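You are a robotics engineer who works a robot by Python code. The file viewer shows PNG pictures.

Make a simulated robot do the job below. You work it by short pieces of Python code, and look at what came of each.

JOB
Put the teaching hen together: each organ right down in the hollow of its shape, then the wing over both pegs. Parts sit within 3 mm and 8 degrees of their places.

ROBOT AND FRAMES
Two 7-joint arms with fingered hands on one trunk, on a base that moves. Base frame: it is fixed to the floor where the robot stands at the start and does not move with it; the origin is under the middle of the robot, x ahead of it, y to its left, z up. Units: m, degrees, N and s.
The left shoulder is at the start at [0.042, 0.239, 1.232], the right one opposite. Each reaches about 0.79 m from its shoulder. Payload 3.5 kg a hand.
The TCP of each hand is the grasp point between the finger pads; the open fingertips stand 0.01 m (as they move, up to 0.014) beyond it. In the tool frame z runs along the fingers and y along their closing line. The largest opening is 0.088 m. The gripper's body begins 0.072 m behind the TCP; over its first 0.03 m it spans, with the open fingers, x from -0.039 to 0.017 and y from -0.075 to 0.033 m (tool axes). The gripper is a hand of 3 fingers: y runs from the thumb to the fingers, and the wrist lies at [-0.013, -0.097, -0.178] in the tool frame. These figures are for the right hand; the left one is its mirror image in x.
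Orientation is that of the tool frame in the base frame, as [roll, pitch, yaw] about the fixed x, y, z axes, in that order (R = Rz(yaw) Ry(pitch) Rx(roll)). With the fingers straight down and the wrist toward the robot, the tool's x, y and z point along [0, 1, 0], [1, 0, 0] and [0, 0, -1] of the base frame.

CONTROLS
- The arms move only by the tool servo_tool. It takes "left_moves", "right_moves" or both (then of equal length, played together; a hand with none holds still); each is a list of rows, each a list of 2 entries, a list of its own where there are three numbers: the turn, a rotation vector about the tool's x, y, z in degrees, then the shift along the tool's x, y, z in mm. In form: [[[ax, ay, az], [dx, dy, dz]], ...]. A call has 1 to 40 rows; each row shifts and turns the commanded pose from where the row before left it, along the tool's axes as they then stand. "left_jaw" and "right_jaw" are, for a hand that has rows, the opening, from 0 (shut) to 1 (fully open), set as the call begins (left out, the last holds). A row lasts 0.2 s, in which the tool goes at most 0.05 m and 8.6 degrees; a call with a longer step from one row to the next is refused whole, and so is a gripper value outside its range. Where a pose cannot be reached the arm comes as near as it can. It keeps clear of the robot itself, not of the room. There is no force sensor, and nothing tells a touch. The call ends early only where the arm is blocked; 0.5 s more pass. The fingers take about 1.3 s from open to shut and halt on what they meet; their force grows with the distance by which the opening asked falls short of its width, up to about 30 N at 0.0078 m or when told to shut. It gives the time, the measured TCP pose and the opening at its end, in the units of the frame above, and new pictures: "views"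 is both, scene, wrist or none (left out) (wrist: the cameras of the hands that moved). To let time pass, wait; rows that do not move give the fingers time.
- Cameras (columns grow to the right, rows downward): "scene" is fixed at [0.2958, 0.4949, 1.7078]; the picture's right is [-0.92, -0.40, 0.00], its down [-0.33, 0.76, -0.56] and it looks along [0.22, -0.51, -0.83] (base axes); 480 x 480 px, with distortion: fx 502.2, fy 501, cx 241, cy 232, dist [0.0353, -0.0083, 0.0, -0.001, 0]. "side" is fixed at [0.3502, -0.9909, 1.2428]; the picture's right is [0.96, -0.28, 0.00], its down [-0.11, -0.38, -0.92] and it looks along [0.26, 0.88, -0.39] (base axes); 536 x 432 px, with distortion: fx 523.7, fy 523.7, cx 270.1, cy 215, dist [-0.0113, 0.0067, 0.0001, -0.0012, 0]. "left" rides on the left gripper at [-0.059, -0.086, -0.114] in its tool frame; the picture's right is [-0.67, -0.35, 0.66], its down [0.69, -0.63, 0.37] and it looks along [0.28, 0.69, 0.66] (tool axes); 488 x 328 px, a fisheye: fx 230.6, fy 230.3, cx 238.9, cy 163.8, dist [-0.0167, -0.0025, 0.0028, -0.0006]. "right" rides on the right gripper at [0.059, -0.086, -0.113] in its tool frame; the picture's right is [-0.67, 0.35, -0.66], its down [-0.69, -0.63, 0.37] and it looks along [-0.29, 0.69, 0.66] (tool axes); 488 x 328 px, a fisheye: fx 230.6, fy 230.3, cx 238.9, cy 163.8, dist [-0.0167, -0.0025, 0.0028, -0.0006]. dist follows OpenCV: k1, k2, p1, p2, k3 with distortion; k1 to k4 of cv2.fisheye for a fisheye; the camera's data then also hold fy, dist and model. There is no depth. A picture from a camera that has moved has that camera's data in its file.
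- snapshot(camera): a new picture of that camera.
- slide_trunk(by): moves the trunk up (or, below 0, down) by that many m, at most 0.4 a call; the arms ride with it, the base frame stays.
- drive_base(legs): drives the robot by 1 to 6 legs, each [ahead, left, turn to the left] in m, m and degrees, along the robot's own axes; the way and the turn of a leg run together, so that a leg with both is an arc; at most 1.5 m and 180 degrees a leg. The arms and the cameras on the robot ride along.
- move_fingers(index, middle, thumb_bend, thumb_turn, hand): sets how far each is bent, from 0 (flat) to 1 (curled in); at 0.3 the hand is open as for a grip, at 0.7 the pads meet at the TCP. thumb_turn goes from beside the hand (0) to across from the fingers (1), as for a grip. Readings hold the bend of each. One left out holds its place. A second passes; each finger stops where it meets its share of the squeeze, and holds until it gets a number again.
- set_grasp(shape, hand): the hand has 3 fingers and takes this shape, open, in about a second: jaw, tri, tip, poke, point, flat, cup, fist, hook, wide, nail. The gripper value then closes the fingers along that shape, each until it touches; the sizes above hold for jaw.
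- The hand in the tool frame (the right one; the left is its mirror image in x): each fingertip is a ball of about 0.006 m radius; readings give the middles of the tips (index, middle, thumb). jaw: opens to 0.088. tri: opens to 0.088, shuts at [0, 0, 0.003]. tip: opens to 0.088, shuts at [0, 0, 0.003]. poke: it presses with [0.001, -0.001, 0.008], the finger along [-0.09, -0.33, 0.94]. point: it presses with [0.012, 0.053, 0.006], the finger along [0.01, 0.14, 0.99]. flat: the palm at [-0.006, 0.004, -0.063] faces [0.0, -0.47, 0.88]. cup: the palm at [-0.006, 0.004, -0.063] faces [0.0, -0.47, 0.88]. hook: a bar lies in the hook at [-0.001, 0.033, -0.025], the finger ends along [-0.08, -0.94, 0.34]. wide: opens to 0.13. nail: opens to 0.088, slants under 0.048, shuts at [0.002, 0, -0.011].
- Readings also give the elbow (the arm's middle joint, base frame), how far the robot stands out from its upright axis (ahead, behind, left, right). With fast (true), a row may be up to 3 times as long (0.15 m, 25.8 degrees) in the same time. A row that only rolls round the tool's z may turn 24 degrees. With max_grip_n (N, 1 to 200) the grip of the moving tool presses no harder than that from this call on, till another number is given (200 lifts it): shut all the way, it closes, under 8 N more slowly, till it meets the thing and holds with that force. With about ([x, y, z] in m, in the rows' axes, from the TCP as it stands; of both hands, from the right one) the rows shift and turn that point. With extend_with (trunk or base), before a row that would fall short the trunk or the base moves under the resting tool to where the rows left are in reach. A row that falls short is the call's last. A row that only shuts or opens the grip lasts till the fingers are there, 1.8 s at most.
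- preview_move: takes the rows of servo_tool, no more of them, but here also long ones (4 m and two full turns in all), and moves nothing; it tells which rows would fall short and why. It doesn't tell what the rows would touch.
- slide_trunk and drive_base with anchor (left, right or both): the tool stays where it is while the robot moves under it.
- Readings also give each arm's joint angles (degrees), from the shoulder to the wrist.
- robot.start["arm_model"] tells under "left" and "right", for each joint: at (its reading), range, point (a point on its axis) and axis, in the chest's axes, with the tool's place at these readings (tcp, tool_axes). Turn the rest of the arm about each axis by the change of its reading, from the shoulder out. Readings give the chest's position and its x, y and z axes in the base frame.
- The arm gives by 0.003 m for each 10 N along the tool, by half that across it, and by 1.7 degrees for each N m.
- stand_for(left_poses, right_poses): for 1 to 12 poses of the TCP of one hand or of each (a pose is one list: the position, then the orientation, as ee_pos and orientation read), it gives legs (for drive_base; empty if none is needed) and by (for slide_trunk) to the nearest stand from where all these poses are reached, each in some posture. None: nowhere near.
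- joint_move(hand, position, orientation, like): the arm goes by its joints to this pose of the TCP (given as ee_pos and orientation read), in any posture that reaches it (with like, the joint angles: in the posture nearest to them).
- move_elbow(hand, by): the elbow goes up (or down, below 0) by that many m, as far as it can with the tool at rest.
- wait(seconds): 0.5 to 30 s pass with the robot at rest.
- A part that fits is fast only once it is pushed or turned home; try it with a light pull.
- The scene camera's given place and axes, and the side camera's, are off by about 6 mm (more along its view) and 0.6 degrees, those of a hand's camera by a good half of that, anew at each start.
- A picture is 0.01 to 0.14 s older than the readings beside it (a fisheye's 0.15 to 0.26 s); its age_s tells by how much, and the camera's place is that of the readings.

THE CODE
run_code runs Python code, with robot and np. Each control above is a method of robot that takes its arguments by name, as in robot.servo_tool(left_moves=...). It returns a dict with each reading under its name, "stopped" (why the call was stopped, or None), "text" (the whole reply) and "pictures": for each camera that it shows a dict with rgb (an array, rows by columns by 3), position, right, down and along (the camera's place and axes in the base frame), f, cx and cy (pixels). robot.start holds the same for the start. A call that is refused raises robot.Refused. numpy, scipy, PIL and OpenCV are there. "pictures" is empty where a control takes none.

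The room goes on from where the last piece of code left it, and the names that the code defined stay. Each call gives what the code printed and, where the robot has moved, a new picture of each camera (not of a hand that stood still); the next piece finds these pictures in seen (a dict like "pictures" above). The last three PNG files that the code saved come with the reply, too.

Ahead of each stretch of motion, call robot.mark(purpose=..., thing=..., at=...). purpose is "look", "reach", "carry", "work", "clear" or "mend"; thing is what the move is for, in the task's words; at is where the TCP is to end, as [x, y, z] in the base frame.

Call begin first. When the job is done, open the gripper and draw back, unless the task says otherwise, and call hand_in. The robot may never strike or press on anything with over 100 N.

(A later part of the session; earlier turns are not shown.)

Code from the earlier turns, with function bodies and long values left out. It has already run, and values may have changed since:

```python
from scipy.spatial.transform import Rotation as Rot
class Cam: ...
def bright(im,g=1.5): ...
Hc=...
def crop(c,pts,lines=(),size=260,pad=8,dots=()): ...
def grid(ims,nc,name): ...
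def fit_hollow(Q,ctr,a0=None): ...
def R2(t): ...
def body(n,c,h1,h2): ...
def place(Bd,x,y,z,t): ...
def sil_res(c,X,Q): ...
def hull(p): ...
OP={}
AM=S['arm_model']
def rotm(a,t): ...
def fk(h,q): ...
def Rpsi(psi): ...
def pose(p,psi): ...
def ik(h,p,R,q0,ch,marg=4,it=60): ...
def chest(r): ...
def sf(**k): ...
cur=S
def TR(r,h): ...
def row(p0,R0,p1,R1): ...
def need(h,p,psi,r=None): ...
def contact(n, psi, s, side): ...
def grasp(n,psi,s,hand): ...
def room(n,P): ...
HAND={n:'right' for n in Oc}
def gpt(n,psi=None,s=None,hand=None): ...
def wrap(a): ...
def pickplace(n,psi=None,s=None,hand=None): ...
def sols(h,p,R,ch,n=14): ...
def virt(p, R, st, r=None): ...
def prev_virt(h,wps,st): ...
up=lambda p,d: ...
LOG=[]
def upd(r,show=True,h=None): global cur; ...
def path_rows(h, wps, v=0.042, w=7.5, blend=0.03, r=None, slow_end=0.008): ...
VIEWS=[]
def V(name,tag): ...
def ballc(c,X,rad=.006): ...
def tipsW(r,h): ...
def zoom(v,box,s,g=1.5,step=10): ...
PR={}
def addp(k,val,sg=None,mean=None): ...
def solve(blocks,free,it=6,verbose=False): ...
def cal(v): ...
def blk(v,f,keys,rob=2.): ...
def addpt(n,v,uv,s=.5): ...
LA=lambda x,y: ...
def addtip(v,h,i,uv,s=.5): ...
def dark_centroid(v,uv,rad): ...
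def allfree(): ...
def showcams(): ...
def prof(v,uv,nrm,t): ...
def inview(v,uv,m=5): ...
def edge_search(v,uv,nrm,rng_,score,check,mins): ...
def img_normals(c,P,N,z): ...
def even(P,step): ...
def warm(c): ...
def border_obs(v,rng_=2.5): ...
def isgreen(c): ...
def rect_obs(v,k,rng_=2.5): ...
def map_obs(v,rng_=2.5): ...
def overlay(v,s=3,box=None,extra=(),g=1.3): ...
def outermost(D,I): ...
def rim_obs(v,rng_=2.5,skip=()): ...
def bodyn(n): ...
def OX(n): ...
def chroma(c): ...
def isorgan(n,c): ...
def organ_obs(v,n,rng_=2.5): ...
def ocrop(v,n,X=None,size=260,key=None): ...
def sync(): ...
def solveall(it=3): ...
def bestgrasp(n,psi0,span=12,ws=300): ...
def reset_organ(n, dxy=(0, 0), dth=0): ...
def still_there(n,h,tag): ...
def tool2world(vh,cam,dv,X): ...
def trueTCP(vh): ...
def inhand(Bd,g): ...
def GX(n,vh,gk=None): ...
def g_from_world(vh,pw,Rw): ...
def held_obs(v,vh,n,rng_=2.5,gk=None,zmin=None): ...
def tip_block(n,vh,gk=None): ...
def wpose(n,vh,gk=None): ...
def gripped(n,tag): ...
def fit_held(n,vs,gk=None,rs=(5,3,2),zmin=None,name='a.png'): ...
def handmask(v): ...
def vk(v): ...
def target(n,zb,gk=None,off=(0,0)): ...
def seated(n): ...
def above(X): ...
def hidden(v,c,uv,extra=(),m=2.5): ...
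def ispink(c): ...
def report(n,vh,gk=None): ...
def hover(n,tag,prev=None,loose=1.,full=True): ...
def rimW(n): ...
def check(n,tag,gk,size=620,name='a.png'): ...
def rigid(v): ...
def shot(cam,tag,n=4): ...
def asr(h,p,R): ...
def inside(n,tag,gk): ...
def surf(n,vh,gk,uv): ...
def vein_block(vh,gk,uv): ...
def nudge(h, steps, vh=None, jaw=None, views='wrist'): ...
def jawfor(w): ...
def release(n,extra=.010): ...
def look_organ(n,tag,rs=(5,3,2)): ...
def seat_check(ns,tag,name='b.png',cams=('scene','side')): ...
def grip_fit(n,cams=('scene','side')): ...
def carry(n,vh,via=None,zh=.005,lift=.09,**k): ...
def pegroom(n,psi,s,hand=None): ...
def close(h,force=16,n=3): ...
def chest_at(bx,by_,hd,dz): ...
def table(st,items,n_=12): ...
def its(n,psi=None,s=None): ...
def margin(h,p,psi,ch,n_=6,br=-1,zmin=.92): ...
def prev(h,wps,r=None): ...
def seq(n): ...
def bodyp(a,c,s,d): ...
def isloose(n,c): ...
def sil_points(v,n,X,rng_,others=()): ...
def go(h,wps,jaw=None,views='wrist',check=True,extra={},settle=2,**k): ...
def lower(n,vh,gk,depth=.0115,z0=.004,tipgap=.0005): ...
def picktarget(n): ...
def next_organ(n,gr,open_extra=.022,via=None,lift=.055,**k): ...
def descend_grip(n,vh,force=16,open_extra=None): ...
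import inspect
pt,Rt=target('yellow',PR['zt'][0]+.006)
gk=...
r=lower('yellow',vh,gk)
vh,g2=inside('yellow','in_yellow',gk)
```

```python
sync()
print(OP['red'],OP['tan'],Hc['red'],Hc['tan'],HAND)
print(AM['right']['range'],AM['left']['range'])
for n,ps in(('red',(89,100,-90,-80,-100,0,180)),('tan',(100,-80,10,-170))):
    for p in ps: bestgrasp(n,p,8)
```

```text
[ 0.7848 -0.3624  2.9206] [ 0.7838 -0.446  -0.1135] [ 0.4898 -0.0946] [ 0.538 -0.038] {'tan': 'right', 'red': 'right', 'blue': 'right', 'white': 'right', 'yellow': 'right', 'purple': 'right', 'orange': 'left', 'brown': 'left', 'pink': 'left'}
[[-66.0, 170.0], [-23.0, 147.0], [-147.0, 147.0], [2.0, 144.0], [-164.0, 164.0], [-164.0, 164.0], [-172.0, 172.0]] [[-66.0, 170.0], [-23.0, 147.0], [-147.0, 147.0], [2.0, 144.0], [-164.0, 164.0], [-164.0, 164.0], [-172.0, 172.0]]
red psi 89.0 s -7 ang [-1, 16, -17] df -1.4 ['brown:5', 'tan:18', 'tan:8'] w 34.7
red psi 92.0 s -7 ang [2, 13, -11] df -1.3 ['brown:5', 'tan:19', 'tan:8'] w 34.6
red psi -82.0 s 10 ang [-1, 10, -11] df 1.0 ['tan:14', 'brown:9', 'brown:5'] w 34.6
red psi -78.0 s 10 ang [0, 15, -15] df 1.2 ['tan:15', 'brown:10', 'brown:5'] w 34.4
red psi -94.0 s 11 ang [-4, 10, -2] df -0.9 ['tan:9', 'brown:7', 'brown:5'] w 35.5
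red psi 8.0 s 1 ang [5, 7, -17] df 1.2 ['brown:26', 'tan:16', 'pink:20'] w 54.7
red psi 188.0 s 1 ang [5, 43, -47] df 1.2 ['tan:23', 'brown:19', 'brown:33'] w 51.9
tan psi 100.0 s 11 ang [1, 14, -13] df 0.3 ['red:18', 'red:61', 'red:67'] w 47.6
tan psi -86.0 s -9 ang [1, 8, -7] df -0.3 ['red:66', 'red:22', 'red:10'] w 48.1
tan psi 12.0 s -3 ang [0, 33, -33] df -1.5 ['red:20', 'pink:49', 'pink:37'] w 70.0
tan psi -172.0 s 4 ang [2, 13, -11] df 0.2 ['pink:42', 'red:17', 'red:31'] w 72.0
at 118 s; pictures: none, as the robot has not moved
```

```python
import time
t0=time.time()
opts={'redA':('red',95,-.007),'redB':('red',-82,.010),'redC':('red',8,.001),'tanA':('tan',100,.011),'tanB':('tan',-86,-.009)}
PP={k:pickplace(v[0],v[1],v[2]) for k,v in opts.items()}
for k,v in PP.items(): print(k,v)
for st in [(.0407,-.0223,19.7,-.22),(.04,-.17,19.7,-.22),(.04,-.17,10,-.25),(.05,-.17,0,-.25),(.05,-.17,0,-.18),(.05,-.25,0,-.2),(.04,-.17,-10,-.25)]:
    ch=chest_at(*st); out=[]
    for k,((a,pa),(b,pb)) in PP.items():
        out.append('%s %3d/%3d'%(k,margin('right',a,pa,ch,4)[0],margin('right',b,pb,ch,4)[0]))
    print(st,' | '.join(out),round(time.time()-t0))
```

```text
redA ((array([ 0.7779, -0.3613,  0.825 ]), np.float64(-97.66446940483115)), (array([ 0.4968, -0.0942,  0.85  ]), 95))
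redB ((array([ 0.7749, -0.3614,  0.825 ]), np.float64(85.33553059516885)), (array([ 0.4997, -0.0934,  0.85  ]), -82))
redC ((array([ 0.7872, -0.3636,  0.825 ]), np.float64(175.33553059516885)), (array([ 0.4872, -0.094 ,  0.85  ]), 8))
tanA ((array([ 0.7727, -0.4452,  0.825 ]), np.float64(93.49946517896092)), (array([ 0.5269, -0.0385,  0.85  ]), 100))
tanB ((array([ 0.7749, -0.4446,  0.825 ]), np.float64(-92.50053482103907)), (array([ 0.5289, -0.0376,  0.85  ]), -86))
(0.0407, -0.0223, 19.7, -0.22) redA   4/  9 | redB  -1/ -1 | redC  -1/ -1 | tanA  -1/ 18 | tanB  26/ -1 1
(0.04, -0.17, 19.7, -0.22) redA  -1/ 17 | redB  32/ -1 | redC  -1/  4 | tanA  24/ 32 | tanB   4/ -1 2
(0.04, -0.17, 10, -0.25) redA  -1/ 23 | redB  36/ -1 | redC  -1/ 10 | tanA  14/ 39 | tanB   4/ -1 2
(0.05, -0.17, 0, -0.25) redA  -1/ 33 | redB  27/ -1 | redC  -1/ 17 | tanA  -1/ 39 | tanB   4/ -1 3
(0.05, -0.17, 0, -0.18) redA  -1/ 40 | redB  -1/ -1 | redC  -1/ 27 | tanA  -1/ 41 | tanB  -1/ -1 4
(0.05, -0.25, 0, -0.2) redA  -1/ 39 | redB  -1/ -1 | redC  -1/ 21 | tanA  -1/ 26 | tanB  -1/ -1 4
(0.04, -0.17, -10, -0.25) redA  -1/ 41 | redB  -1/ -1 | redC  -1/ 26 | tanA  -1/ 28 | tanB  -1/ -1 5
at 118 s; pictures: none, as the robot has not moved
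```

```python
print([(v.name,v.tag) for v in VIEWS if v.name in('left','right')])
print([(v.name,v.tag) for v in VIEWS if v.name=='scene'])
Wc=np.array([.495,.235,.806])
cand=[]
for v in VIEWS:
    if v.name in('left','right'):
        c=cal(v); uv=c.proj(Wc); d=np.linalg.norm(c.pos-Wc)
        if 0<uv[0]<488 and 0<uv[1]<328 and (Wc-c.pos)@c.R[2]>0: cand.append((round(d,3),v.name,v.tag,uv.round()))
print(sorted(cand,key=lambda t:t[0]))
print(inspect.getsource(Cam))
print({k:PR[k] for k in PR if k.startswith('pt_')})
```

```text
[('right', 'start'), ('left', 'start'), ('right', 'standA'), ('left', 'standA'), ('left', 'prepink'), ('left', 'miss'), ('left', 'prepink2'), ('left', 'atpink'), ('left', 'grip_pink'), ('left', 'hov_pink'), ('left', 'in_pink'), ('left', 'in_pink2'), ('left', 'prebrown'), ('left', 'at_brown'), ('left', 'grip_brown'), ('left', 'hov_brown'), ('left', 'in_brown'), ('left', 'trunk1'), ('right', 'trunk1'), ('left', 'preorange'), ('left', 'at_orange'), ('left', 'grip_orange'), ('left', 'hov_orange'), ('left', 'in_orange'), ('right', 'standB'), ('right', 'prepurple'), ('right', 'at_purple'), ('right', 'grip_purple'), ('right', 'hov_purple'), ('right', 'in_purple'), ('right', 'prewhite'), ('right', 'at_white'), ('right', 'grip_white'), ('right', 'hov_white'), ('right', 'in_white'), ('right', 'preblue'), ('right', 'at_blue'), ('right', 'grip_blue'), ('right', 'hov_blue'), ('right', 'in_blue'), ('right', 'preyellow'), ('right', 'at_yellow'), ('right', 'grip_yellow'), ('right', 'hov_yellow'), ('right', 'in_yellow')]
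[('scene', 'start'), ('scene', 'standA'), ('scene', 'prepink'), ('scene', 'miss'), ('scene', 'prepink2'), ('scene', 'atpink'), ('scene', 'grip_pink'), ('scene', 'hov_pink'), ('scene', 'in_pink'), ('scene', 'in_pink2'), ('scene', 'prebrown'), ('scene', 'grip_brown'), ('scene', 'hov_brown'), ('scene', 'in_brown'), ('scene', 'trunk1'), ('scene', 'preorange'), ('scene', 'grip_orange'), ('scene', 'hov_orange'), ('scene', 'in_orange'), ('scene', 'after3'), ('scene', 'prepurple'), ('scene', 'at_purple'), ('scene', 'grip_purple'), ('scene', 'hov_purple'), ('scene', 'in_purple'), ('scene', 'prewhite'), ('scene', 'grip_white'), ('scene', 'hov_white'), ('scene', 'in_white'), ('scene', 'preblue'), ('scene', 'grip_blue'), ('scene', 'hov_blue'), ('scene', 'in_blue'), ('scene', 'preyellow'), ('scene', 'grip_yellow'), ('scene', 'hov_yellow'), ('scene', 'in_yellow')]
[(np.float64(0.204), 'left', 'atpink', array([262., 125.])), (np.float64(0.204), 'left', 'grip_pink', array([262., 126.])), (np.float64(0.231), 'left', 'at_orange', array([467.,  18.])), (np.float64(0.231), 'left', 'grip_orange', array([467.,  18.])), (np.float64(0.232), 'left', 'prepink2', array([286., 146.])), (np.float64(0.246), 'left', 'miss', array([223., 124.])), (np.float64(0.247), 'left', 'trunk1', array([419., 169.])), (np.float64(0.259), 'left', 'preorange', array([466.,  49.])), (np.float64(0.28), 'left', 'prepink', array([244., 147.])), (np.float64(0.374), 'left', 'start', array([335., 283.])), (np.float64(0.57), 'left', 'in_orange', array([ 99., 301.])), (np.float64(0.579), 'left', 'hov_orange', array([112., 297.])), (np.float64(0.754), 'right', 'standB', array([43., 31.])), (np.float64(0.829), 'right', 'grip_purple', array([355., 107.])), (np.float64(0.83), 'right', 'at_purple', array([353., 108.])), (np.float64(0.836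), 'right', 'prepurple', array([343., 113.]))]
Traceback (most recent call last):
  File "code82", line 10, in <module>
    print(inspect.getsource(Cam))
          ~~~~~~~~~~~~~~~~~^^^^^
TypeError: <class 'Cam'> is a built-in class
at 118 s; pictures: none, as the robot has not moved
```

```python
print({k:PR[k] for k in PR if k.startswith('pt_')})
def avgview(name,tags):
    vs=[V(name,t) for t in tags]; import copy; v=copy.copy(vs[0]); v.rgb=np.mean([np.asarray(x.rgb,np.float32) for x in vs],0); return v
WB=np.array([[.45,.12,.80],[.55,.12,.80],[.55,.34,.80],[.44,.34,.80],[.5,.23,.84]])
ims=[]
for nm,tg in [('left','prepink'),('left','miss'),('left','trunk1'),('left','start'),('scene','in_yellow'),('side','in_yellow')]:
    c=cal(V(nm,tg)); ims.append(crop(c,c.proj(WB),[],620,2))
grid(ims,3,'a.png')
print(c.R,[a for a in dir(c) if not a.startswith('__')])
```

```text
{'pt_boardNR': array([ 0.3364, -0.4015,  0.814 ]), 'pt_boardFR': array([ 0.7175, -0.4144,  0.8132]), 'pt_tail': array([ 0.6043, -0.3317,  0.8383]), 'pt_peg1': array([ 0.5421, -0.2527,  0.8722]), 'pt_peg2': array([ 0.5299, -0.1651,  0.8727]), 'pt_lab1': array([ 0.3473, -0.391 ,  0.8143]), 'pt_lab2': array([ 0.3728, -0.3917,  0.8143]), 'pt_lab3': array([ 0.3768, -0.2609,  0.8143]), 'pt_lab4': array([ 0.3508, -0.2601,  0.8142]), 'pt_wh1': array([0.503 , 0.1908, 0.8075]), 'pt_wh2': array([0.4828, 0.2797, 0.8072]), 'pt_eye': array([ 0.6639, -0.0094,  0.8387]), 'pt_spiral': array([0.7326, 0.2097, 0.8298]), 'pt_tabFR': array([ 0.9149, -0.5546,  0.8017]), 'pt_wl1': array([0.5115, 0.3035, 0.807 ]), 'pt_wl2': array([0.4735, 0.2682, 0.8071]), 'pt_wl3': array([0.4801, 0.1754, 0.8065]), 'pt_wl4': array([0.5212, 0.1782, 0.8053]), 'pt_boardFL': array([0.7304, 0.0562, 0.8139])}
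[[ 0.9584 -0.2855  0.001 ]
 [-0.111  -0.3759 -0.92  ]
 [ 0.263   0.8816 -0.3919]] ['K', 'R', 'adj', 'd', 'fish', 'name', 'onz', 'pos', 'proj', 'r', 'ray', 'rgb', 'tag']
at 118 s; pictures: a.png
```

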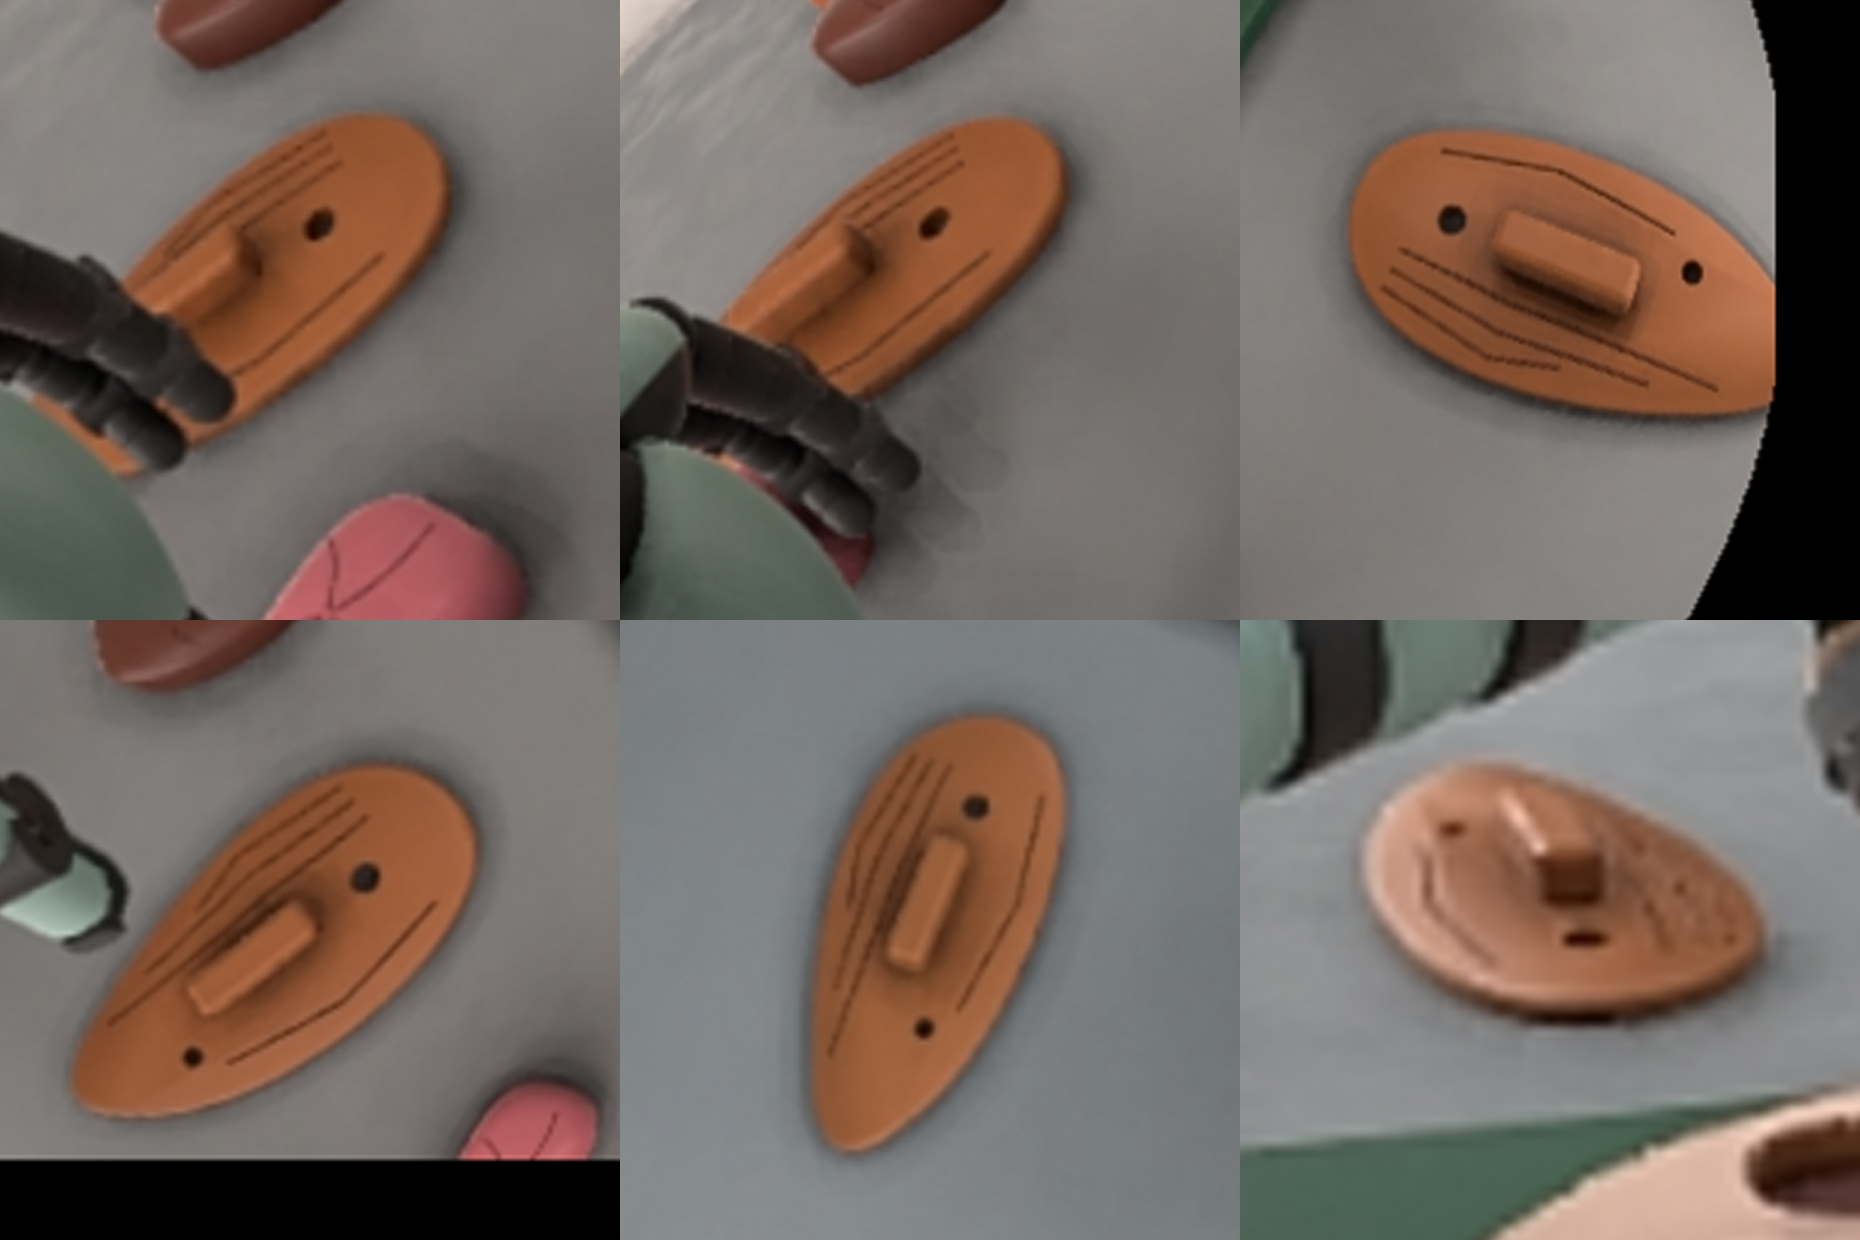

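```python
t0=time.time()
wp=np.array([.497,.235,.822]); wq=np.array([.533,-.21,.88])
for st in [(.04,-.17,19.7,0.),(.04,-.17,19.7,-.08),(.04,-.17,0,-.08),(.04,-.12,-20,-.08),(.04,-.17,-20,-.08),(.04,-.12,-20,0.0),(.04,-.02,-20,-.1)]:
    table(st,[('left','L wing pick',wp,13),('left','L wing place',wq,-172),('left','L wing pick',wp,-167),('left','L wing place',wq,8),('right','R wing pick',wp,13),('right','R wing place',wq,-172),('right','redB place',PP['redB'][1][0],-82)],12)
print(time.time()-t0)
```

```text
(0.04, -0.17, 19.7, 0.0)
  L wing pick 13 (64, [43, 42, -52, 79, 49, -58, 58], 1.07) (6, [50, 47, -65, 80, -157, 52, -142], 1.1)
  L wing place -172
  L wing pick -167
  L wing place 8 (5, [58, -18, -53, 54, 29, -88, 87], 1.06) (4, [60, -17, -56, 54, 160, 88, -143], 1.07)
  R wing pick 13
  R wing place -172 (4, [53, 30, -39, 62, 148, -160, -63], 1.08) (43, [68, 40, -76, 62, -112, 120, 4], 1.15)
  redB place -82 (4, [62, 12, -66, 64, 118, -160, -129], 1.08) (21, [80, 15, -97, 64, -142, 123, -53], 1.16)
(0.04, -0.17, 19.7, -0.08)
  L wing pick 13 (46, [34, 28, -13, 97, 50, -93, 47], 0.91) (4, [43, -19, 37, 98, 137, 99, 118], 0.91)
  L wing place -172
  L wing pick -167
  L wing place 8 (11, [70, -12, -55, 71, 49, -110, 101], 1.0) (7, [138, -15, -131, 71, -88, 38, -85], 1.25)
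  R wing pick 13
  R wing place -172 (4, [68, 49, -58, 81, 160, -140, -66], 1.07) (50, [86, 54, -88, 82, -94, 114, 15], 1.15)
  redB place -82 (8, [119, 13, -132, 83, 149, -89, -164], 1.24) (31, [97, 25, -98, 83, -132, 127, -46], 1.15)
(0.04, -0.17, 0, -0.08)
  L wing pick 13 (29, [8, 37, 9, 115, 55, -96, 51], 0.9) (5, [47, -18, 70, 116, 133, 108, 97], 0.91)
  L wing place -172
  L wing pick -167 (6, [76, 2, 91, 63, -18, -157, -153], 1.03) (44, [76, 63, -91, 63, -103, 119, -17], 1.13)
  L wing place 8 (17, [48, -5, -35, 94, 37, -132, 100], 0.92) (9, [100, 23, -95, 96, -154, 94, -96], 1.17)
  R wing pick 13
  R wing place -172 (30, [104, 15, -117, 46, -73, 117, -9], 1.17)
  redB place -82 (5, [87, -6, -75, 53, 128, -158, -136], 1.07)
(0.04, -0.12, -20, -0.08)
  L wing pick 13 (14, [-20, 36, 27, 130, 54, -92, 60], 0.93) (12, [77, -3, 124, 131, 127, 107, 59], 1.01)
  L wing place -172 (10, [67, 20, -33, 61, 148, -154, -39], 1.02) (56, [91, 34, -89, 62, -81, 104, 35], 1.14)
  L wing pick -167 (4, [12, 67, -5, 87, 160, -159, -70], 1.02) (44, [24, 86, -37, 88, -111, 119, -3], 1.11)
  L wing place 8 (14, [87, 39, -85, 108, 87, -116, 157], 1.13) (10, [101, 38, -101, 108, -154, 100, -83], 1.19)
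  R wing pick 13
  R wing place -172
  redB place -82
(0.04, -0.17, -20, -0.08)
  L wing pick 13 (21, [-40, 65, 24, 123, 52, -62, 72], 1.07) (11, [-44, 135, -22, 122, 148, 41, -16], 1.29)
  L wing place -172 (12, [72, 39, -58, 72, 152, -125, -60], 1.07) (58, [86, 43, -84, 73, -87, 105, 36], 1.13)
  L wing pick -167 (8, [9, 73, -6, 81, 155, -152, -85], 1.05) (47, [24, 90, -43, 82, -106, 117, -12], 1.13)
  L wing place 8 (17, [65, 43, -63, 117, 84, -135, 154], 1.04) (5, [98, 47, -101, 117, -159, 101, -84], 1.19)
  R wing pick 13
  R wing place -172
  redB place -82
(0.04, -0.12, -20, 0.0)
  L wing pick 13 (29, [-22, 45, 7, 115, 38, -70, 66], 1.03) (5, [9, -11, 58, 117, 158, 91, 128], 0.93)
  L wing place -172 (28, [70, 13, -53, 32, 135, -125, -80], 1.13) (29, [75, 16, -74, 32, -106, 116, 16], 1.14)
  L wing pick -167 (27, [21, 64, -31, 70, 136, -129, -102], 1.1) (38, [25, 68, -40, 70, -125, 121, -10], 1.12)
  L wing place 8 (24, [31, 1, -29, 93, 22, -120, 100], 0.97) (23, [42, 17, -47, 93, 140, 124, -142], 1.01)
  R wing pick 13
  R wing place -172
  redB place -82
(0.04, -0.02, -20, -0.1)
  L wing pick 13 (4, [-11, 46, 8, 140, 54, -109, 91], 0.92)
  L wing place -172 (25, [86, 6, -40, 30, 138, -138, -60], 1.07) (27, [89, 8, -53, 30, -129, 131, 20], 1.08)
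  L wing pick -167 (13, [36, 82, -42, 99, 151, -117, -86], 1.08) (4, [79, -7, 100, 100, 16, 160, -123], 1.0)
  L wing place 8 (18, [76, 17, -61, 89, 84, -140, 153], 1.02) (32, [119, 19, -114, 89, -126, 82, -77], 1.23)
  R wing pick 13
  R wing place -172
  redB place -82 (13, [102, 1, -92, 68, -151, 130, -77], 1.12)
23.11806082725525
at 118 s; pictures: none, as the robot has not moved
```

```python
t0=time.time()
print('red grasps'); 
for psi in (92,96,100,104,108):
    bestgrasp('red',psi,0)
for st in [(.0407,-.0223,19.7,dz) for dz in(-.16,-.19,-.22,-.25)]+[(.04,-.08,19.7,-.22),(.04,-.08,19.7,-.19),(.04,-.1,25,-.22),(.04,-.05,10,-.22),(.04,.0,5,-.22)]:
    ch=chest_at(*st); print(st)
    for nm,(a,pa),(b,pb) in [('red',*pickplace('red',98,-.006)),('tan',*PP['tanA'])]:
        o=[]
        for p,ps in((a,pa),(b,pb)):
            m=margin('right',p,ps,ch,10,zmin=.9); o.append((int(m[0]),None if m[1] is None else m[1].round().astype(int).tolist(),None if m[1] is None else m[2].round(2).tolist()))
        print('  ',nm,*o)
print(time.time()-t0)
```

```text
red grasps
red psi 92.0 s -7 ang [2, 13, -11] df -1.3 ['brown:5', 'tan:19', 'tan:8'] w 34.6
red psi 96.0 s -8 ang [3, 9, -12] df -0.6 ['brown:6', 'tan:19', 'tan:8'] w 34.6
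red psi 100.0 s -9 ang [4, 5, -13] df 0.2 ['brown:6', 'tan:20', 'tan:9'] w 34.7
red psi 104.0 s -9 ang [5, 4, -11] df 0.7 ['brown:7', 'tan:21', 'tan:10'] w 34.8
red psi 108.0 s -9 ang [6, 0, -12] df 1.3 ['brown:8', 'tan:22', 'tan:11'] w 35.0
(0.0407, -0.0223, 19.7, -0.16)
   red (33, [67, 34, 28, 46, 12, -131, 126], [0.49, -0.24, 0.94]) (17, [28, 59, -2, 127, 122, -102, 1], [0.38, -0.41, 0.91])
   tan (-1, None, None) (26, [43, 57, -17, 118, 118, -98, 0], [0.43, -0.37, 0.92])
(0.0407, -0.0223, 19.7, -0.19)
   red (24, [69, 34, 31, 55, 14, -140, 126], [0.51, -0.23, 0.91]) (13, [31, 68, 0, 130, 127, -97, 3], [0.4, -0.42, 0.92])
   tan (-1, None, None) (22, [46, 59, -12, 121, 123, -102, 7], [0.45, -0.37, 0.9])
(0.0407, -0.0223, 19.7, -0.22)
   red (4, [74, 72, -41, 61, 104, -146, 168], [0.5, -0.35, 0.97]) (11, [33, 79, 2, 132, 133, -89, 1], [0.41, -0.44, 0.94])
   tan (-1, None, None) (19, [52, 68, -14, 124, 128, -97, 8], [0.47, -0.38, 0.91])
(0.0407, -0.0223, 19.7, -0.25)
   red (4, [90, 83, -64, 67, 116, -139, 168], [0.5, -0.36, 1.0]) (10, [30, 93, 8, 134, 140, -78, -5], [0.41, -0.45, 0.98])
   tan (-1, None, None) (17, [60, 78, -16, 127, 134, -89, 7], [0.48, -0.39, 0.93])
(0.04, -0.08, 19.7, -0.22)
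   red (4, [104, 74, -94, 64, 120, -125, 168], [0.52, -0.38, 1.05]) (12, [50, 67, -11, 132, 126, -96, 15], [0.46, -0.44, 0.9])
   tan (-1, None, None) (22, [66, 64, -28, 121, 122, -91, 12], [0.5, -0.39, 0.92])
(0.04, -0.08, 19.7, -0.19)
   red (19, [72, 27, 33, 57, 11, -144, 131], [0.5, -0.25, 0.9]) (15, [46, 66, -17, 129, 120, -91, 9], [0.44, -0.45, 0.93])
   tan (-1, None, None) (26, [57, 55, -25, 118, 117, -97, 10], [0.48, -0.38, 0.91])
(0.04, -0.1, 25, -0.22)
   red (-1, None, None) (9, [43, 71, -5, 134, 125, -93, 17], [0.48, -0.45, 0.91])
   tan (-1, None, None) (19, [61, 69, -24, 124, 121, -88, 13], [0.51, -0.4, 0.93])
(0.04, -0.05, 10, -0.22)
   red (21, [84, 24, 26, 47, 11, -143, 132], [0.5, -0.25, 0.91]) (18, [65, 66, -29, 125, 126, -90, 7], [0.44, -0.44, 0.93])
   tan (-1, None, None) (29, [73, 53, -34, 114, 123, -95, 8], [0.47, -0.38, 0.92])
(0.04, 0.0, 5, -0.22)
   red (30, [90, 32, 2, 32, 31, -134, 134], [0.49, -0.26, 0.95]) (21, [61, 61, -22, 122, 131, -101, 5], [0.4, -0.42, 0.9])
   tan (-1, None, None) (31, [74, 55, -36, 113, 127, -95, 2], [0.44, -0.37, 0.92])
6.882079124450684
at 118 s; pictures: none, as the robot has not moved
```

```python
(a,pa),(b,pb)=pickplace('red',98,-.0085)
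print(a,pa,b,pb)
p0,R0=TR(cur,'right')
print(robot.preview_move(right_moves=[row(p0,R0,up(p0,.1),R0)])['text'])
for dz in(-.04,-.06,-.08,-.10,-.12,-.14,-.16):
    st=(.0407,-.0223,19.7,dz); ch=chest_at(*st)
    ss=[s for s in sols('right',a,Rpsi(pa),ch,16) if s[1][5]<0]
    print(dz,[(int(s[0]),s[1].round().astype(int).tolist(),s[2].round(2).tolist()) for s in ss[:1]],'elbow z range',[round(f(s[2][2] for s in ss),3) for f in(min,max)] if ss else None)
    print('   ',prev_virt('right',[(up(a,.1)-[.1,-.05,0],-85),(up(a,.06),pa),(a,pa)],st))
for L in LOG[-40:]:
    print(L['time_s'],L['right_ee_pos'],round(wrap(L['right_orientation'][2]-90)),L['right_joint angles'],L['right_elbow'])
```

```text
[ 0.7764 -0.361   0.825 ] -94.66446940483115 [ 0.4983 -0.0941  0.85  ] 98
every row is in reach
right fingertips at the last pose, as now bent (base frame): [[0.573, -0.208, 0.946], [0.559, -0.216, 0.947], [0.552, -0.17, 0.946]]
-0.04 [] elbow z range None
    right hand would fall short: row 2, 3 (row 2: the arm is stretched; short by 0.019 m and 1.0 degrees; the last pose is in reach with the trunk moved by -0.1 m; with extend_with the robot looks for a place from which the rows are in reach)
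-0.06 [] elbow z range None
    right hand would fall short: row 2, 3 (row 2: the arm is stretched; short by 0.009 m and 1.0 degrees; the last pose is in reach with the trunk moved by -0.1 m; with extend_with the robot looks for a place from which the rows are in reach)
-0.08 [] elbow z range None
    right hand would fall short: row 3 (row 3: the arm is stretched; short by 0.049 m and 0.0 degrees; the last pose is in reach with the trunk moved by -0.05 m; with extend_with the robot looks for a place from which the rows are in reach)
-0.1 [] elbow z range None
    every row is in reach
-0.12 [(30, [79, 25, 80, 32, -61, -96, 108], [0.49, -0.19, 1.03])] elbow z range [np.float64(1.003), np.float64(1.042)]
    every row is in reach
-0.14 [(39, [79, 23, 74, 42, -53, -101, 104], [0.5, -0.18, 0.99])] elbow z range [np.float64(0.968), np.float64(1.117)]
    every row is in reach
-0.16 [(46, [73, 26, 52, 48, -23, -118, 110], [0.5, -0.19, 0.95])] elbow z range [np.float64(0.939), np.float64(1.01)]
    every row is in reach
28.6 [0.2471, -0.5847, 1.0363] -10 [-22.8, 54.5, 44.3, 128.7, 99.2, -99.0, 36.7] [-0.1048, -0.5362, 1.0854]
30.7 [0.2469, -0.5846, 1.0364] -10 [-22.8, 54.5, 44.2, 128.7, 99.2, -99.0, 36.7] [-0.1048, -0.5362, 1.0854]
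32.0 [0.2471, -0.5847, 1.0364] -10 [-22.8, 54.5, 44.3, 128.7, 99.2, -99.0, 36.7] [-0.1048, -0.5362, 1.0854]
35.4 [0.2473, -0.584, 1.0375] -10 [-22.8, 54.5, 44.3, 128.7, 99.2, -99.0, 36.6] [-0.1048, -0.5362, 1.0854]
38.1 [0.2486, -0.5837, 0.9092] -10 [-48.9, 62.8, 59.0, 132.9, 99.6, -69.4, 28.4] [-0.1377, -0.5416, 1.063]
39.8 [0.2486, -0.5835, 0.909] -10 [-54.4, 59.2, 82.7, 134.3, 118.6, -76.8, 27.4] [-0.1289, -0.5273, 1.0214]
41.7 [0.2473, -0.5835, 0.9075] -10 [-54.4, 59.1, 82.6, 134.4, 118.5, -76.8, 27.3] [-0.1286, -0.5284, 1.0206]
42.8 [0.2474, -0.5834, 0.9074] -10 [-54.4, 59.1, 82.6, 134.4, 118.5, -76.8, 27.3] [-0.1286, -0.5284, 1.0206]
45.0 [0.2473, -0.5835, 0.9073] -10 [-54.4, 59.1, 82.6, 134.4, 118.5, -76.8, 27.3] [-0.1286, -0.5284, 1.0206]
47.6 [0.2473, -0.5838, 0.9072] -10 [-54.4, 59.1, 82.6, 134.3, 118.5, -76.8, 27.4] [-0.1271, -0.5273, 1.0191]
50.8 [0.2483, -0.5841, 1.0714] -10 [-55.9, 75.5, 66.5, 127.5, 108.1, -72.1, 33.7] [-0.1328, -0.5626, 1.2123]
53.7 [0.2487, -0.5841, 1.0718] -10 [-55.9, 75.6, 66.7, 127.7, 108.1, -72.2, 34.1] [-0.1358, -0.5618, 1.2155]
55.3 [0.2488, -0.5845, 1.0717] -10 [-55.9, 75.7, 66.6, 127.6, 108.1, -72.2, 34.0] [-0.1351, -0.5614, 1.2147]
56.8 [0.248, -0.584, 1.0731] -10 [-55.9, 75.8, 66.7, 127.6, 108.1, -72.2, 34.2] [-0.1351, -0.5614, 1.2147]
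60.8 [0.2478, -0.5828, 1.0736] -10 [-55.8, 75.7, 66.6, 127.4, 108.2, -72.1, 33.9] [-0.1344, -0.5613, 1.2131]
62.9 [0.4819, -0.369, 1.073] 20 [-55.8, 75.7, 66.6, 127.4, 108.2, -72.1, 33.8] [0.1371, -0.5403, 1.2127]
64.5 [0.4809, -0.3695, 1.1568] 20 [-49.0, 78.3, 57.9, 125.0, 106.4, -75.3, 36.3] [0.1443, -0.5479, 1.2855]
68.3 [0.3858, -0.4706, 0.8646] 104 [-22.4, 54.1, 18.5, 78.0, 131.1, -112.0, -79.0] [0.1512, -0.4988, 1.1223]
69.4 [0.3839, -0.4735, 0.8241] 104 [-18.1, 50.4, 16.3, 70.7, 125.4, -110.8, -84.6] [0.1607, -0.4825, 1.1002]
71.3 [0.3839, -0.4719, 0.8222] 104 [-17.9, 50.2, 16.1, 70.4, 125.0, -110.6, -84.8] [0.161, -0.4811, 1.1004]
75.3 [0.5762, -0.2768, 0.8658] 11 [-1.8, 34.8, 3.6, 99.3, 47.5, -70.2, 32.1] [0.212, -0.3975, 1.0348]
77.0 [0.5774, -0.2768, 0.8505] 10 [-1.8, 33.2, 2.4, 97.5, 42.2, -67.8, 32.1] [0.2072, -0.3922, 1.0316]
78.4 [0.5778, -0.2782, 0.849] 10 [-1.8, 33.2, 2.3, 97.4, 42.1, -67.6, 32.0] [0.2072, -0.3922, 1.0316]
80.7 [0.5312, -0.4716, 0.8644] 24 [-15.7, 48.2, 20.3, 80.7, 90.0, -60.6, -22.1] [0.1688, -0.4742, 1.0937]
82.0 [0.5311, -0.472, 0.8227] 29 [-10.9, 45.4, 18.5, 70.5, 94.1, -61.2, -36.2] [0.1841, -0.4589, 1.0789]
83.9 [0.5311, -0.4721, 0.8228] 29 [-11.0, 45.4, 18.5, 70.6, 94.0, -61.2, -36.1] [0.1865, -0.4576, 1.0802]
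89.6 [0.5197, -0.313, 0.8658] -93 [14.0, -0.2, 24.0, 95.1, 4.4, -130.9, 129.6] [0.2277, -0.2137, 0.9949]
91.3 [0.5187, -0.3123, 0.8491] -92 [12.8, 0.4, 22.2, 92.4, 3.3, -128.0, 129.8] [0.2243, -0.2197, 0.9917]
92.4 [0.5185, -0.3126, 0.849] -92 [12.8, 0.5, 22.2, 92.4, 3.3, -128.0, 129.8] [0.2243, -0.2197, 0.9917]
95.6 [0.6672, -0.475, 0.865] -75 [27.5, 35.7, 15.7, 49.5, 15.4, -89.6, 101.0] [0.3473, -0.3434, 1.0849]
96.9 [0.6699, -0.4754, 0.8231] -73 [31.2, 36.1, 11.1, 35.4, 11.7, -76.2, 99.4] [0.3614, -0.3377, 1.0927]
98.6 [0.6698, -0.4754, 0.8227] -73 [31.3, 36.1, 11.1, 35.3, 11.7, -76.2, 99.4] [0.3614, -0.3377, 1.0927]
102.9 [0.4317, -0.2083, 0.8658] 4 [-19.4, 30.0, -11.0, 127.1, 24.8, -81.0, 61.4] [0.104, -0.4044, 1.0278]
104.7 [0.432, -0.2072, 0.8488] 3 [-18.5, 28.0, -12.8, 124.1, 20.4, -80.9, 62.3] [0.1084, -0.3921, 1.0233]
105.8 [0.4318, -0.2072, 0.8492] 3 [-18.5, 28.0, -12.8, 124.1, 20.4, -81.0, 62.3] [0.1071, -0.392, 1.0214]
108.3 [0.4604, -0.451, 0.8632] 15 [-35.8, 60.7, 8.5, 99.6, 74.2, -34.8, 5.3] [0.1157, -0.5202, 1.1673]
109.8 [0.4581, -0.451, 0.8224] 15 [-31.9, 56.8, 3.6, 93.6, 72.5, -30.5, -0.7] [0.1169, -0.5133, 1.1421]
111.5 [0.4582, -0.451, 0.8223] 15 [-31.9, 56.8, 3.6, 93.6, 72.5, -30.5, -0.6] [0.1169, -0.5133, 1.1421]
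116.0 [0.5623, -0.1941, 0.8669] -71 [18.1, 3.8, 2.6, 88.3, 12.3, -130.2, 131.0] [0.2546, -0.216, 1.0039]
117.6 [0.5611, -0.1937, 0.8497] -70 [17.9, 5.6, -0.6, 84.7, 12.7, -128.0, 132.0] [0.2593, -0.2216, 1.001]
at 118 s; pictures: scene, side
```

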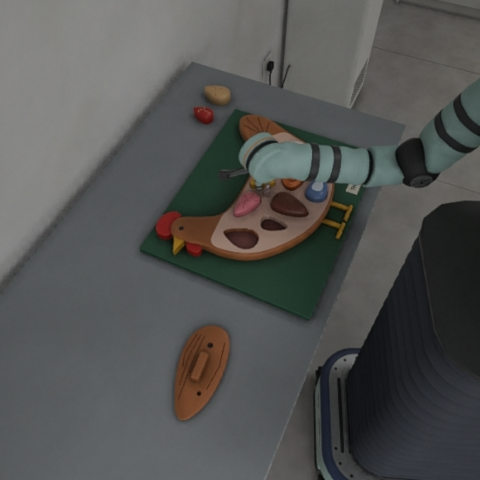

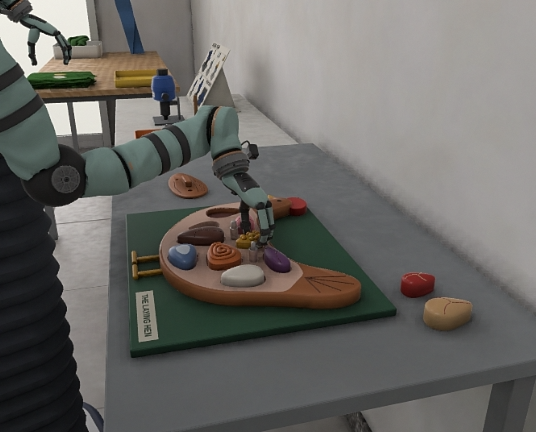

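```python
def shoulder(h,st):
    ch=chest_at(*st); return ch[0]+ch[1]@np.array(AM[h]['point'][1])
print(AM['right'].keys(), AM['right']['point'], AM['right']['axis'], AM['right']['at'])
def wrist(h,p,psi): return np.array(p)+Rpsi(psi)@np.array([-.013 if h=='right' else .013,-.097,-.178])
(ta,tpa),(tb,tpb)=PP['tanA']
print('red ref',[ (dz,np.linalg.norm(wrist('right',a,pa)-shoulder('right',(.0407,-.0223,19.7,dz))).round(3)) for dz in(-.08,-.1,-.12,-.14)])
for by,hd in[(-.17,19.7),(-.22,19.7),(-.27,19.7),(-.22,30),(-.27,30),(-.3,30),(-.25,10)]:
    print(by,hd,[(dz,float(np.linalg.norm(wrist('right',ta,tpa)-shoulder('right',(.04,by,hd,dz))).round(3))) for dz in(-.1,-.12,-.14,-.16,-.18,-.2,-.22)])
    for dz in(-.12,-.16):
        ch=chest_at(.04,by,hd,dz); o=[]
        for p,ps in((ta,tpa),(tb,tpb),(b,pb),(a,pa)):
            m=margin('right',p,ps,ch,6,zmin=.9); o.append((int(m[0]),None if m[1] is None else float(m[2][2].round(2))))
        print('     ',dz,'tan pick, tan place, red place, red pick',o)
```

```text
dict_keys(['at', 'range', 'point', 'axis', 'slides', 'tcp', 'tool_axes']) [[0.0381, -0.1713, 0.0013], [0.0304, -0.2383, 0.0029], [0.0027, -0.3102, -0.0442], [-0.0381, -0.4924, -0.1462], [0.0463, -0.5091, -0.1037], [0.2085, -0.4874, 0.0013], [0.2443, -0.4875, -0.0405]] [[-0.0005, -0.9549, 0.2968], [-0.923, 0.1146, 0.3672], [-0.3064, -0.7963, -0.5215], [-0.4767, -0.3459, 0.8082], [0.8343, 0.1115, 0.5399], [0.719, -0.6937, -0.0415], [0.651, -0.0008, -0.7591]] [-22.7, 54.48, 44.2, 128.75, 99.06, -98.97, 36.7]
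red ref [(-0.08, np.float64(0.625)), (-0.1, np.float64(0.614)), (-0.12, np.float64(0.603)), (-0.14, np.float64(0.593))]
-0.17 19.7 [(-0.1, 0.655), (-0.12, 0.646), (-0.14, 0.636), (-0.16, 0.627), (-0.18, 0.619), (-0.2, 0.611), (-0.22, 0.604)]
      -0.12 tan pick, tan place, red place, red pick [(-1, None), (46, 0.95), (32, 0.9), (23, 1.02)]
      -0.16 tan pick, tan place, red place, red pick [(-1, None), (39, 0.91), (26, 0.91), (23, 0.95)]
-0.22 19.7 [(-0.1, 0.644), (-0.12, 0.634), (-0.14, 0.624), (-0.16, 0.615), (-0.18, 0.606), (-0.2, 0.598), (-0.22, 0.59)]
      -0.12 tan pick, tan place, red place, red pick [(-1, None), (53, 1.05), (38, 0.9), (-1, None)]
      -0.16 tan pick, tan place, red place, red pick [(-1, None), (47, 0.96), (32, 0.9), (23, 0.96)]
-0.27 19.7 [(-0.1, 0.637), (-0.12, 0.626), (-0.14, 0.616), (-0.16, 0.607), (-0.18, 0.597), (-0.2, 0.589), (-0.22, 0.581)]
      -0.12 tan pick, tan place, red place, red pick [(-1, None), (47, 1.09), (45, 0.98), (-1, None)]
      -0.16 tan pick, tan place, red place, red pick [(26, 1.01), (49, 1.07), (39, 0.95), (18, 1.0)]
-0.22 30 [(-0.1, 0.617), (-0.12, 0.608), (-0.14, 0.599), (-0.16, 0.591), (-0.18, 0.583), (-0.2, 0.576), (-0.22, 0.57)]
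      -0.12 tan pick, tan place, red place, red pick [(-1, None), (42, 0.91), (27, 0.94), (26, 0.96)]
      -0.16 tan pick, tan place, red place, red pick [(34, 0.98), (36, 0.91), (22, 0.91), (15, 0.92)]
-0.27 30 [(-0.1, 0.607), (-0.12, 0.598), (-0.14, 0.588), (-0.16, 0.58), (-0.18, 0.572), (-0.2, 0.564), (-0.22, 0.557)]
      -0.12 tan pick, tan place, red place, red pick [(30, 1.03), (50, 1.0), (34, 0.93), (22, 0.98)]
      -0.16 tan pick, tan place, red place, red pick [(39, 0.96), (44, 0.91), (28, 0.96), (15, 0.93)]
-0.3 30 [(-0.1, 0.603), (-0.12, 0.593), (-0.14, 0.584), (-0.16, 0.575), (-0.18, 0.566), (-0.2, 0.559), (-0.22, 0.552)]
      -0.12 tan pick, tan place, red place, red pick [(34, 1.01), (56, 1.05), (39, 0.93), (18, 1.0)]
      -0.16 tan pick, tan place, red place, red pick [(41, 0.96), (49, 0.96), (33, 0.95), (15, 0.94)]
-0.25 10 [(-0.1, 0.672), (-0.12, 0.661), (-0.14, 0.651), (-0.16, 0.641), (-0.18, 0.631), (-0.2, 0.622), (-0.22, 0.613)]
      -0.12 tan pick, tan place, red place, red pick [(-1, None), (35, 1.08), (48, 1.1), (-1, None)]
      -0.16 tan pick, tan place, red place, red pick [(-1, None), (40, 1.06), (47, 1.01), (-1, None)]
at 118 s; pictures: none, as the robot has not moved
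```

```python
last=None
for L in LOG[:42]:
    s=(tuple(np.round(L['left_ee_pos'],2)))
    if s!=last: print(L['time_s'],L['left_ee_pos'],round(wrap(L['left_orientation'][2]-90)),L['left_joint angles'],L['left_elbow'],L['robot x, y, heading'],L['chest position'],L['stands out'])
    last=s
grid([bright(np.asarray(V('side',t).rgb,np.float32),1.5) for t in('start','prepink','hov_brown','hov_orange','prepurple','in_yellow')],3,'a.png')
```

```text
1.7 [0.6056, 0.0182, 1.0448] -10 [43.8, -0.6, 7.6, 104.7, 44.7, -134.3, 52.9] [0.3195, 0.0999, 1.0141] [0.037, -0.067, -10.0] [0.0292, -0.0642, 1.2299] [0.607, 0.241, 0.303, 0.569]
4.6 [0.3851, 0.1913, 0.8705] 19 [-17.2, 22.9, -6.3, 139.0, 28.8, -104.8, 75.6] [0.0466, 0.2944, 0.9596] [0.0369, -0.0667, -10.0] [0.0258, -0.0609, 1.2297] [0.359, 0.241, 0.417, 0.567]
5.8 [0.3894, 0.1936, 0.8216] 24 [-18.3, 22.5, -10.5, 130.2, 18.5, -95.1, 79.6] [0.0365, 0.2877, 0.9593] [0.0369, -0.0667, -10.0] [0.025, -0.0618, 1.2304] [0.359, 0.241, 0.412, 0.567]
7.7 [0.4229, 0.2472, 0.8623] 18 [-15.3, 30.4, 2.3, 130.7, 36.7, -95.9, 69.6] [0.0659, 0.3326, 0.9743] [0.0369, -0.0667, -10.0] [0.0269, -0.0599, 1.2293] [0.376, 0.241, 0.461, 0.567]
9.2 [0.4203, 0.2475, 0.8215] 18 [-16.8, 29.9, -1.2, 124.5, 29.5, -85.4, 66.8] [0.0567, 0.328, 0.9773] [0.0369, -0.0667, -10.0] [0.0269, -0.0601, 1.2292] [0.376, 0.241, 0.456, 0.567]
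14.9 [0.5605, -0.1291, 0.8652] -14 [40.2, 11.5, -39.6, 85.2, 34.2, -92.4, 74.1] [0.3168, 0.1466, 1.0] [0.0369, -0.0667, -10.0] [0.0285, -0.0624, 1.2299] [0.577, 0.241, 0.325, 0.568]
16.6 [0.5595, -0.1293, 0.8504] -16 [40.0, 11.6, -42.2, 83.4, 30.8, -89.8, 73.1] [0.3131, 0.1479, 1.0035] [0.0369, -0.0667, -10.0] [0.0275, -0.0638, 1.2296] [0.576, 0.241, 0.325, 0.569]
22.2 [0.632, 0.1985, 0.8586] -21 [25.7, 48.1, -19.9, 83.2, 66.6, -63.8, 22.3] [0.2801, 0.3485, 1.051] [0.0369, -0.0667, -10.0] [0.029, -0.0607, 1.2295] [0.604, 0.241, 0.52, 0.567]
23.3 [0.6318, 0.197, 0.8236] -21 [25.1, 45.0, -21.2, 78.2, 63.2, -58.3, 18.2] [0.2731, 0.3374, 1.0358] [0.0369, -0.0667, -10.0] [0.0289, -0.0607, 1.2295] [0.605, 0.241, 0.508, 0.567]
28.6 [0.4853, -0.1529, 0.8671] -89 [44.6, 21.7, -45.3, 85.6, 82.5, -76.2, -7.9] [0.3418, 0.1899, 1.0259] [0.0369, -0.0667, -10.0] [0.028, -0.0617, 1.2299] [0.501, 0.241, 0.374, 0.568]
30.7 [0.4847, -0.1543, 0.848] -89 [44.5, 19.7, -44.1, 77.8, 89.1, -75.4, -13.8] [0.3415, 0.1797, 1.0245] [0.0369, -0.0667, -10.0] [0.0277, -0.0616, 1.2299] [0.522, 0.241, 0.367, 0.568]
35.4 [0.5991, 0.17, 0.9204] -108 [47.7, 47.8, -27.6, 57.1, 131.9, -113.4, -54.3] [0.3552, 0.3087, 1.1103] [0.0369, -0.0667, -10.0] [0.0274, -0.0616, 1.2287] [0.599, 0.241, 0.497, 0.567]
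41.7 [0.7283, 0.2095, 0.8613] -92 [78.7, 61.0, -27.0, 45.4, 143.5, -124.8, -36.4] [0.461, 0.3021, 0.9839] [0.0369, -0.0667, -10.0] [0.1036, -0.0728, 1.018] [0.69, 0.241, 0.544, 0.558]
42.8 [0.7262, 0.2103, 0.8209] -92 [73.5, 59.9, -25.5, 47.5, 138.7, -119.1, -40.5] [0.4532, 0.3046, 0.9632] [0.0369, -0.0667, -10.0] [0.1035, -0.0727, 1.0179] [0.686, 0.241, 0.543, 0.558]
47.6 [0.659, 0.0394, 0.9261] -60 [76.6, 68.1, -32.3, 98.8, 117.2, -90.8, 21.8] [0.4412, 0.3307, 0.9961] [0.0369, -0.0667, -10.0] [0.1034, -0.073, 1.0179] [0.643, 0.241, 0.532, 0.559]
50.8 [0.6575, 0.0395, 0.9245] -60 [54.1, 46.9, -38.5, 76.2, 98.2, -72.8, -3.9] [0.3797, 0.2939, 1.0873] [0.0369, -0.0667, -10.0] [0.0363, -0.0624, 1.1975] [0.643, 0.241, 0.483, 0.58]
53.7 [0.4957, -0.2366, 0.866] 12 [63.5, -1.3, -61.8, 71.9, 57.0, -123.4, 136.6] [0.3592, 0.0395, 1.0411] [0.0369, -0.0667, -10.0] [0.0373, -0.0636, 1.1979] [0.534, 0.241, 0.308, 0.582]
55.3 [0.4948, -0.2394, 0.8481] 10 [62.7, -0.5, -63.5, 71.1, 54.5, -116.9, 133.2] [0.3572, 0.046, 1.0345] [0.0369, -0.0667, -10.0] [0.037, -0.0635, 1.1979] [0.534, 0.241, 0.308, 0.582]
60.8 [0.4293, 0.2913, 1.0002] -30 [-26.5, 69.1, 36.1, 128.6, 103.7, -78.4, 20.8] [0.0966, 0.4623, 1.12] [0.0369, -0.0667, -10.0] [0.0351, -0.0627, 1.1966] [0.387, 0.241, 0.592, 0.58]
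62.9 [0.2069, 0.4812, 1.0003] 0 [-26.3, 69.1, 35.9, 128.5, 103.6, -78.3, 20.8] [-0.1682, 0.46, 1.1192] [0.0407, -0.0223, 19.7] [0.0393, -0.0219, 1.1975] [0.387, 0.245, 0.591, 0.58]
64.5 [0.2056, 0.4812, 1.0832] 0 [-33.5, 81.3, 30.6, 124.9, 101.4, -62.5, 18.0] [-0.1771, 0.4733, 1.2632] [0.0407, -0.0223, 19.7] [0.0205, -0.0285, 1.284] [0.387, 0.245, 0.601, 0.586]
at 118 s; pictures: a.png
```

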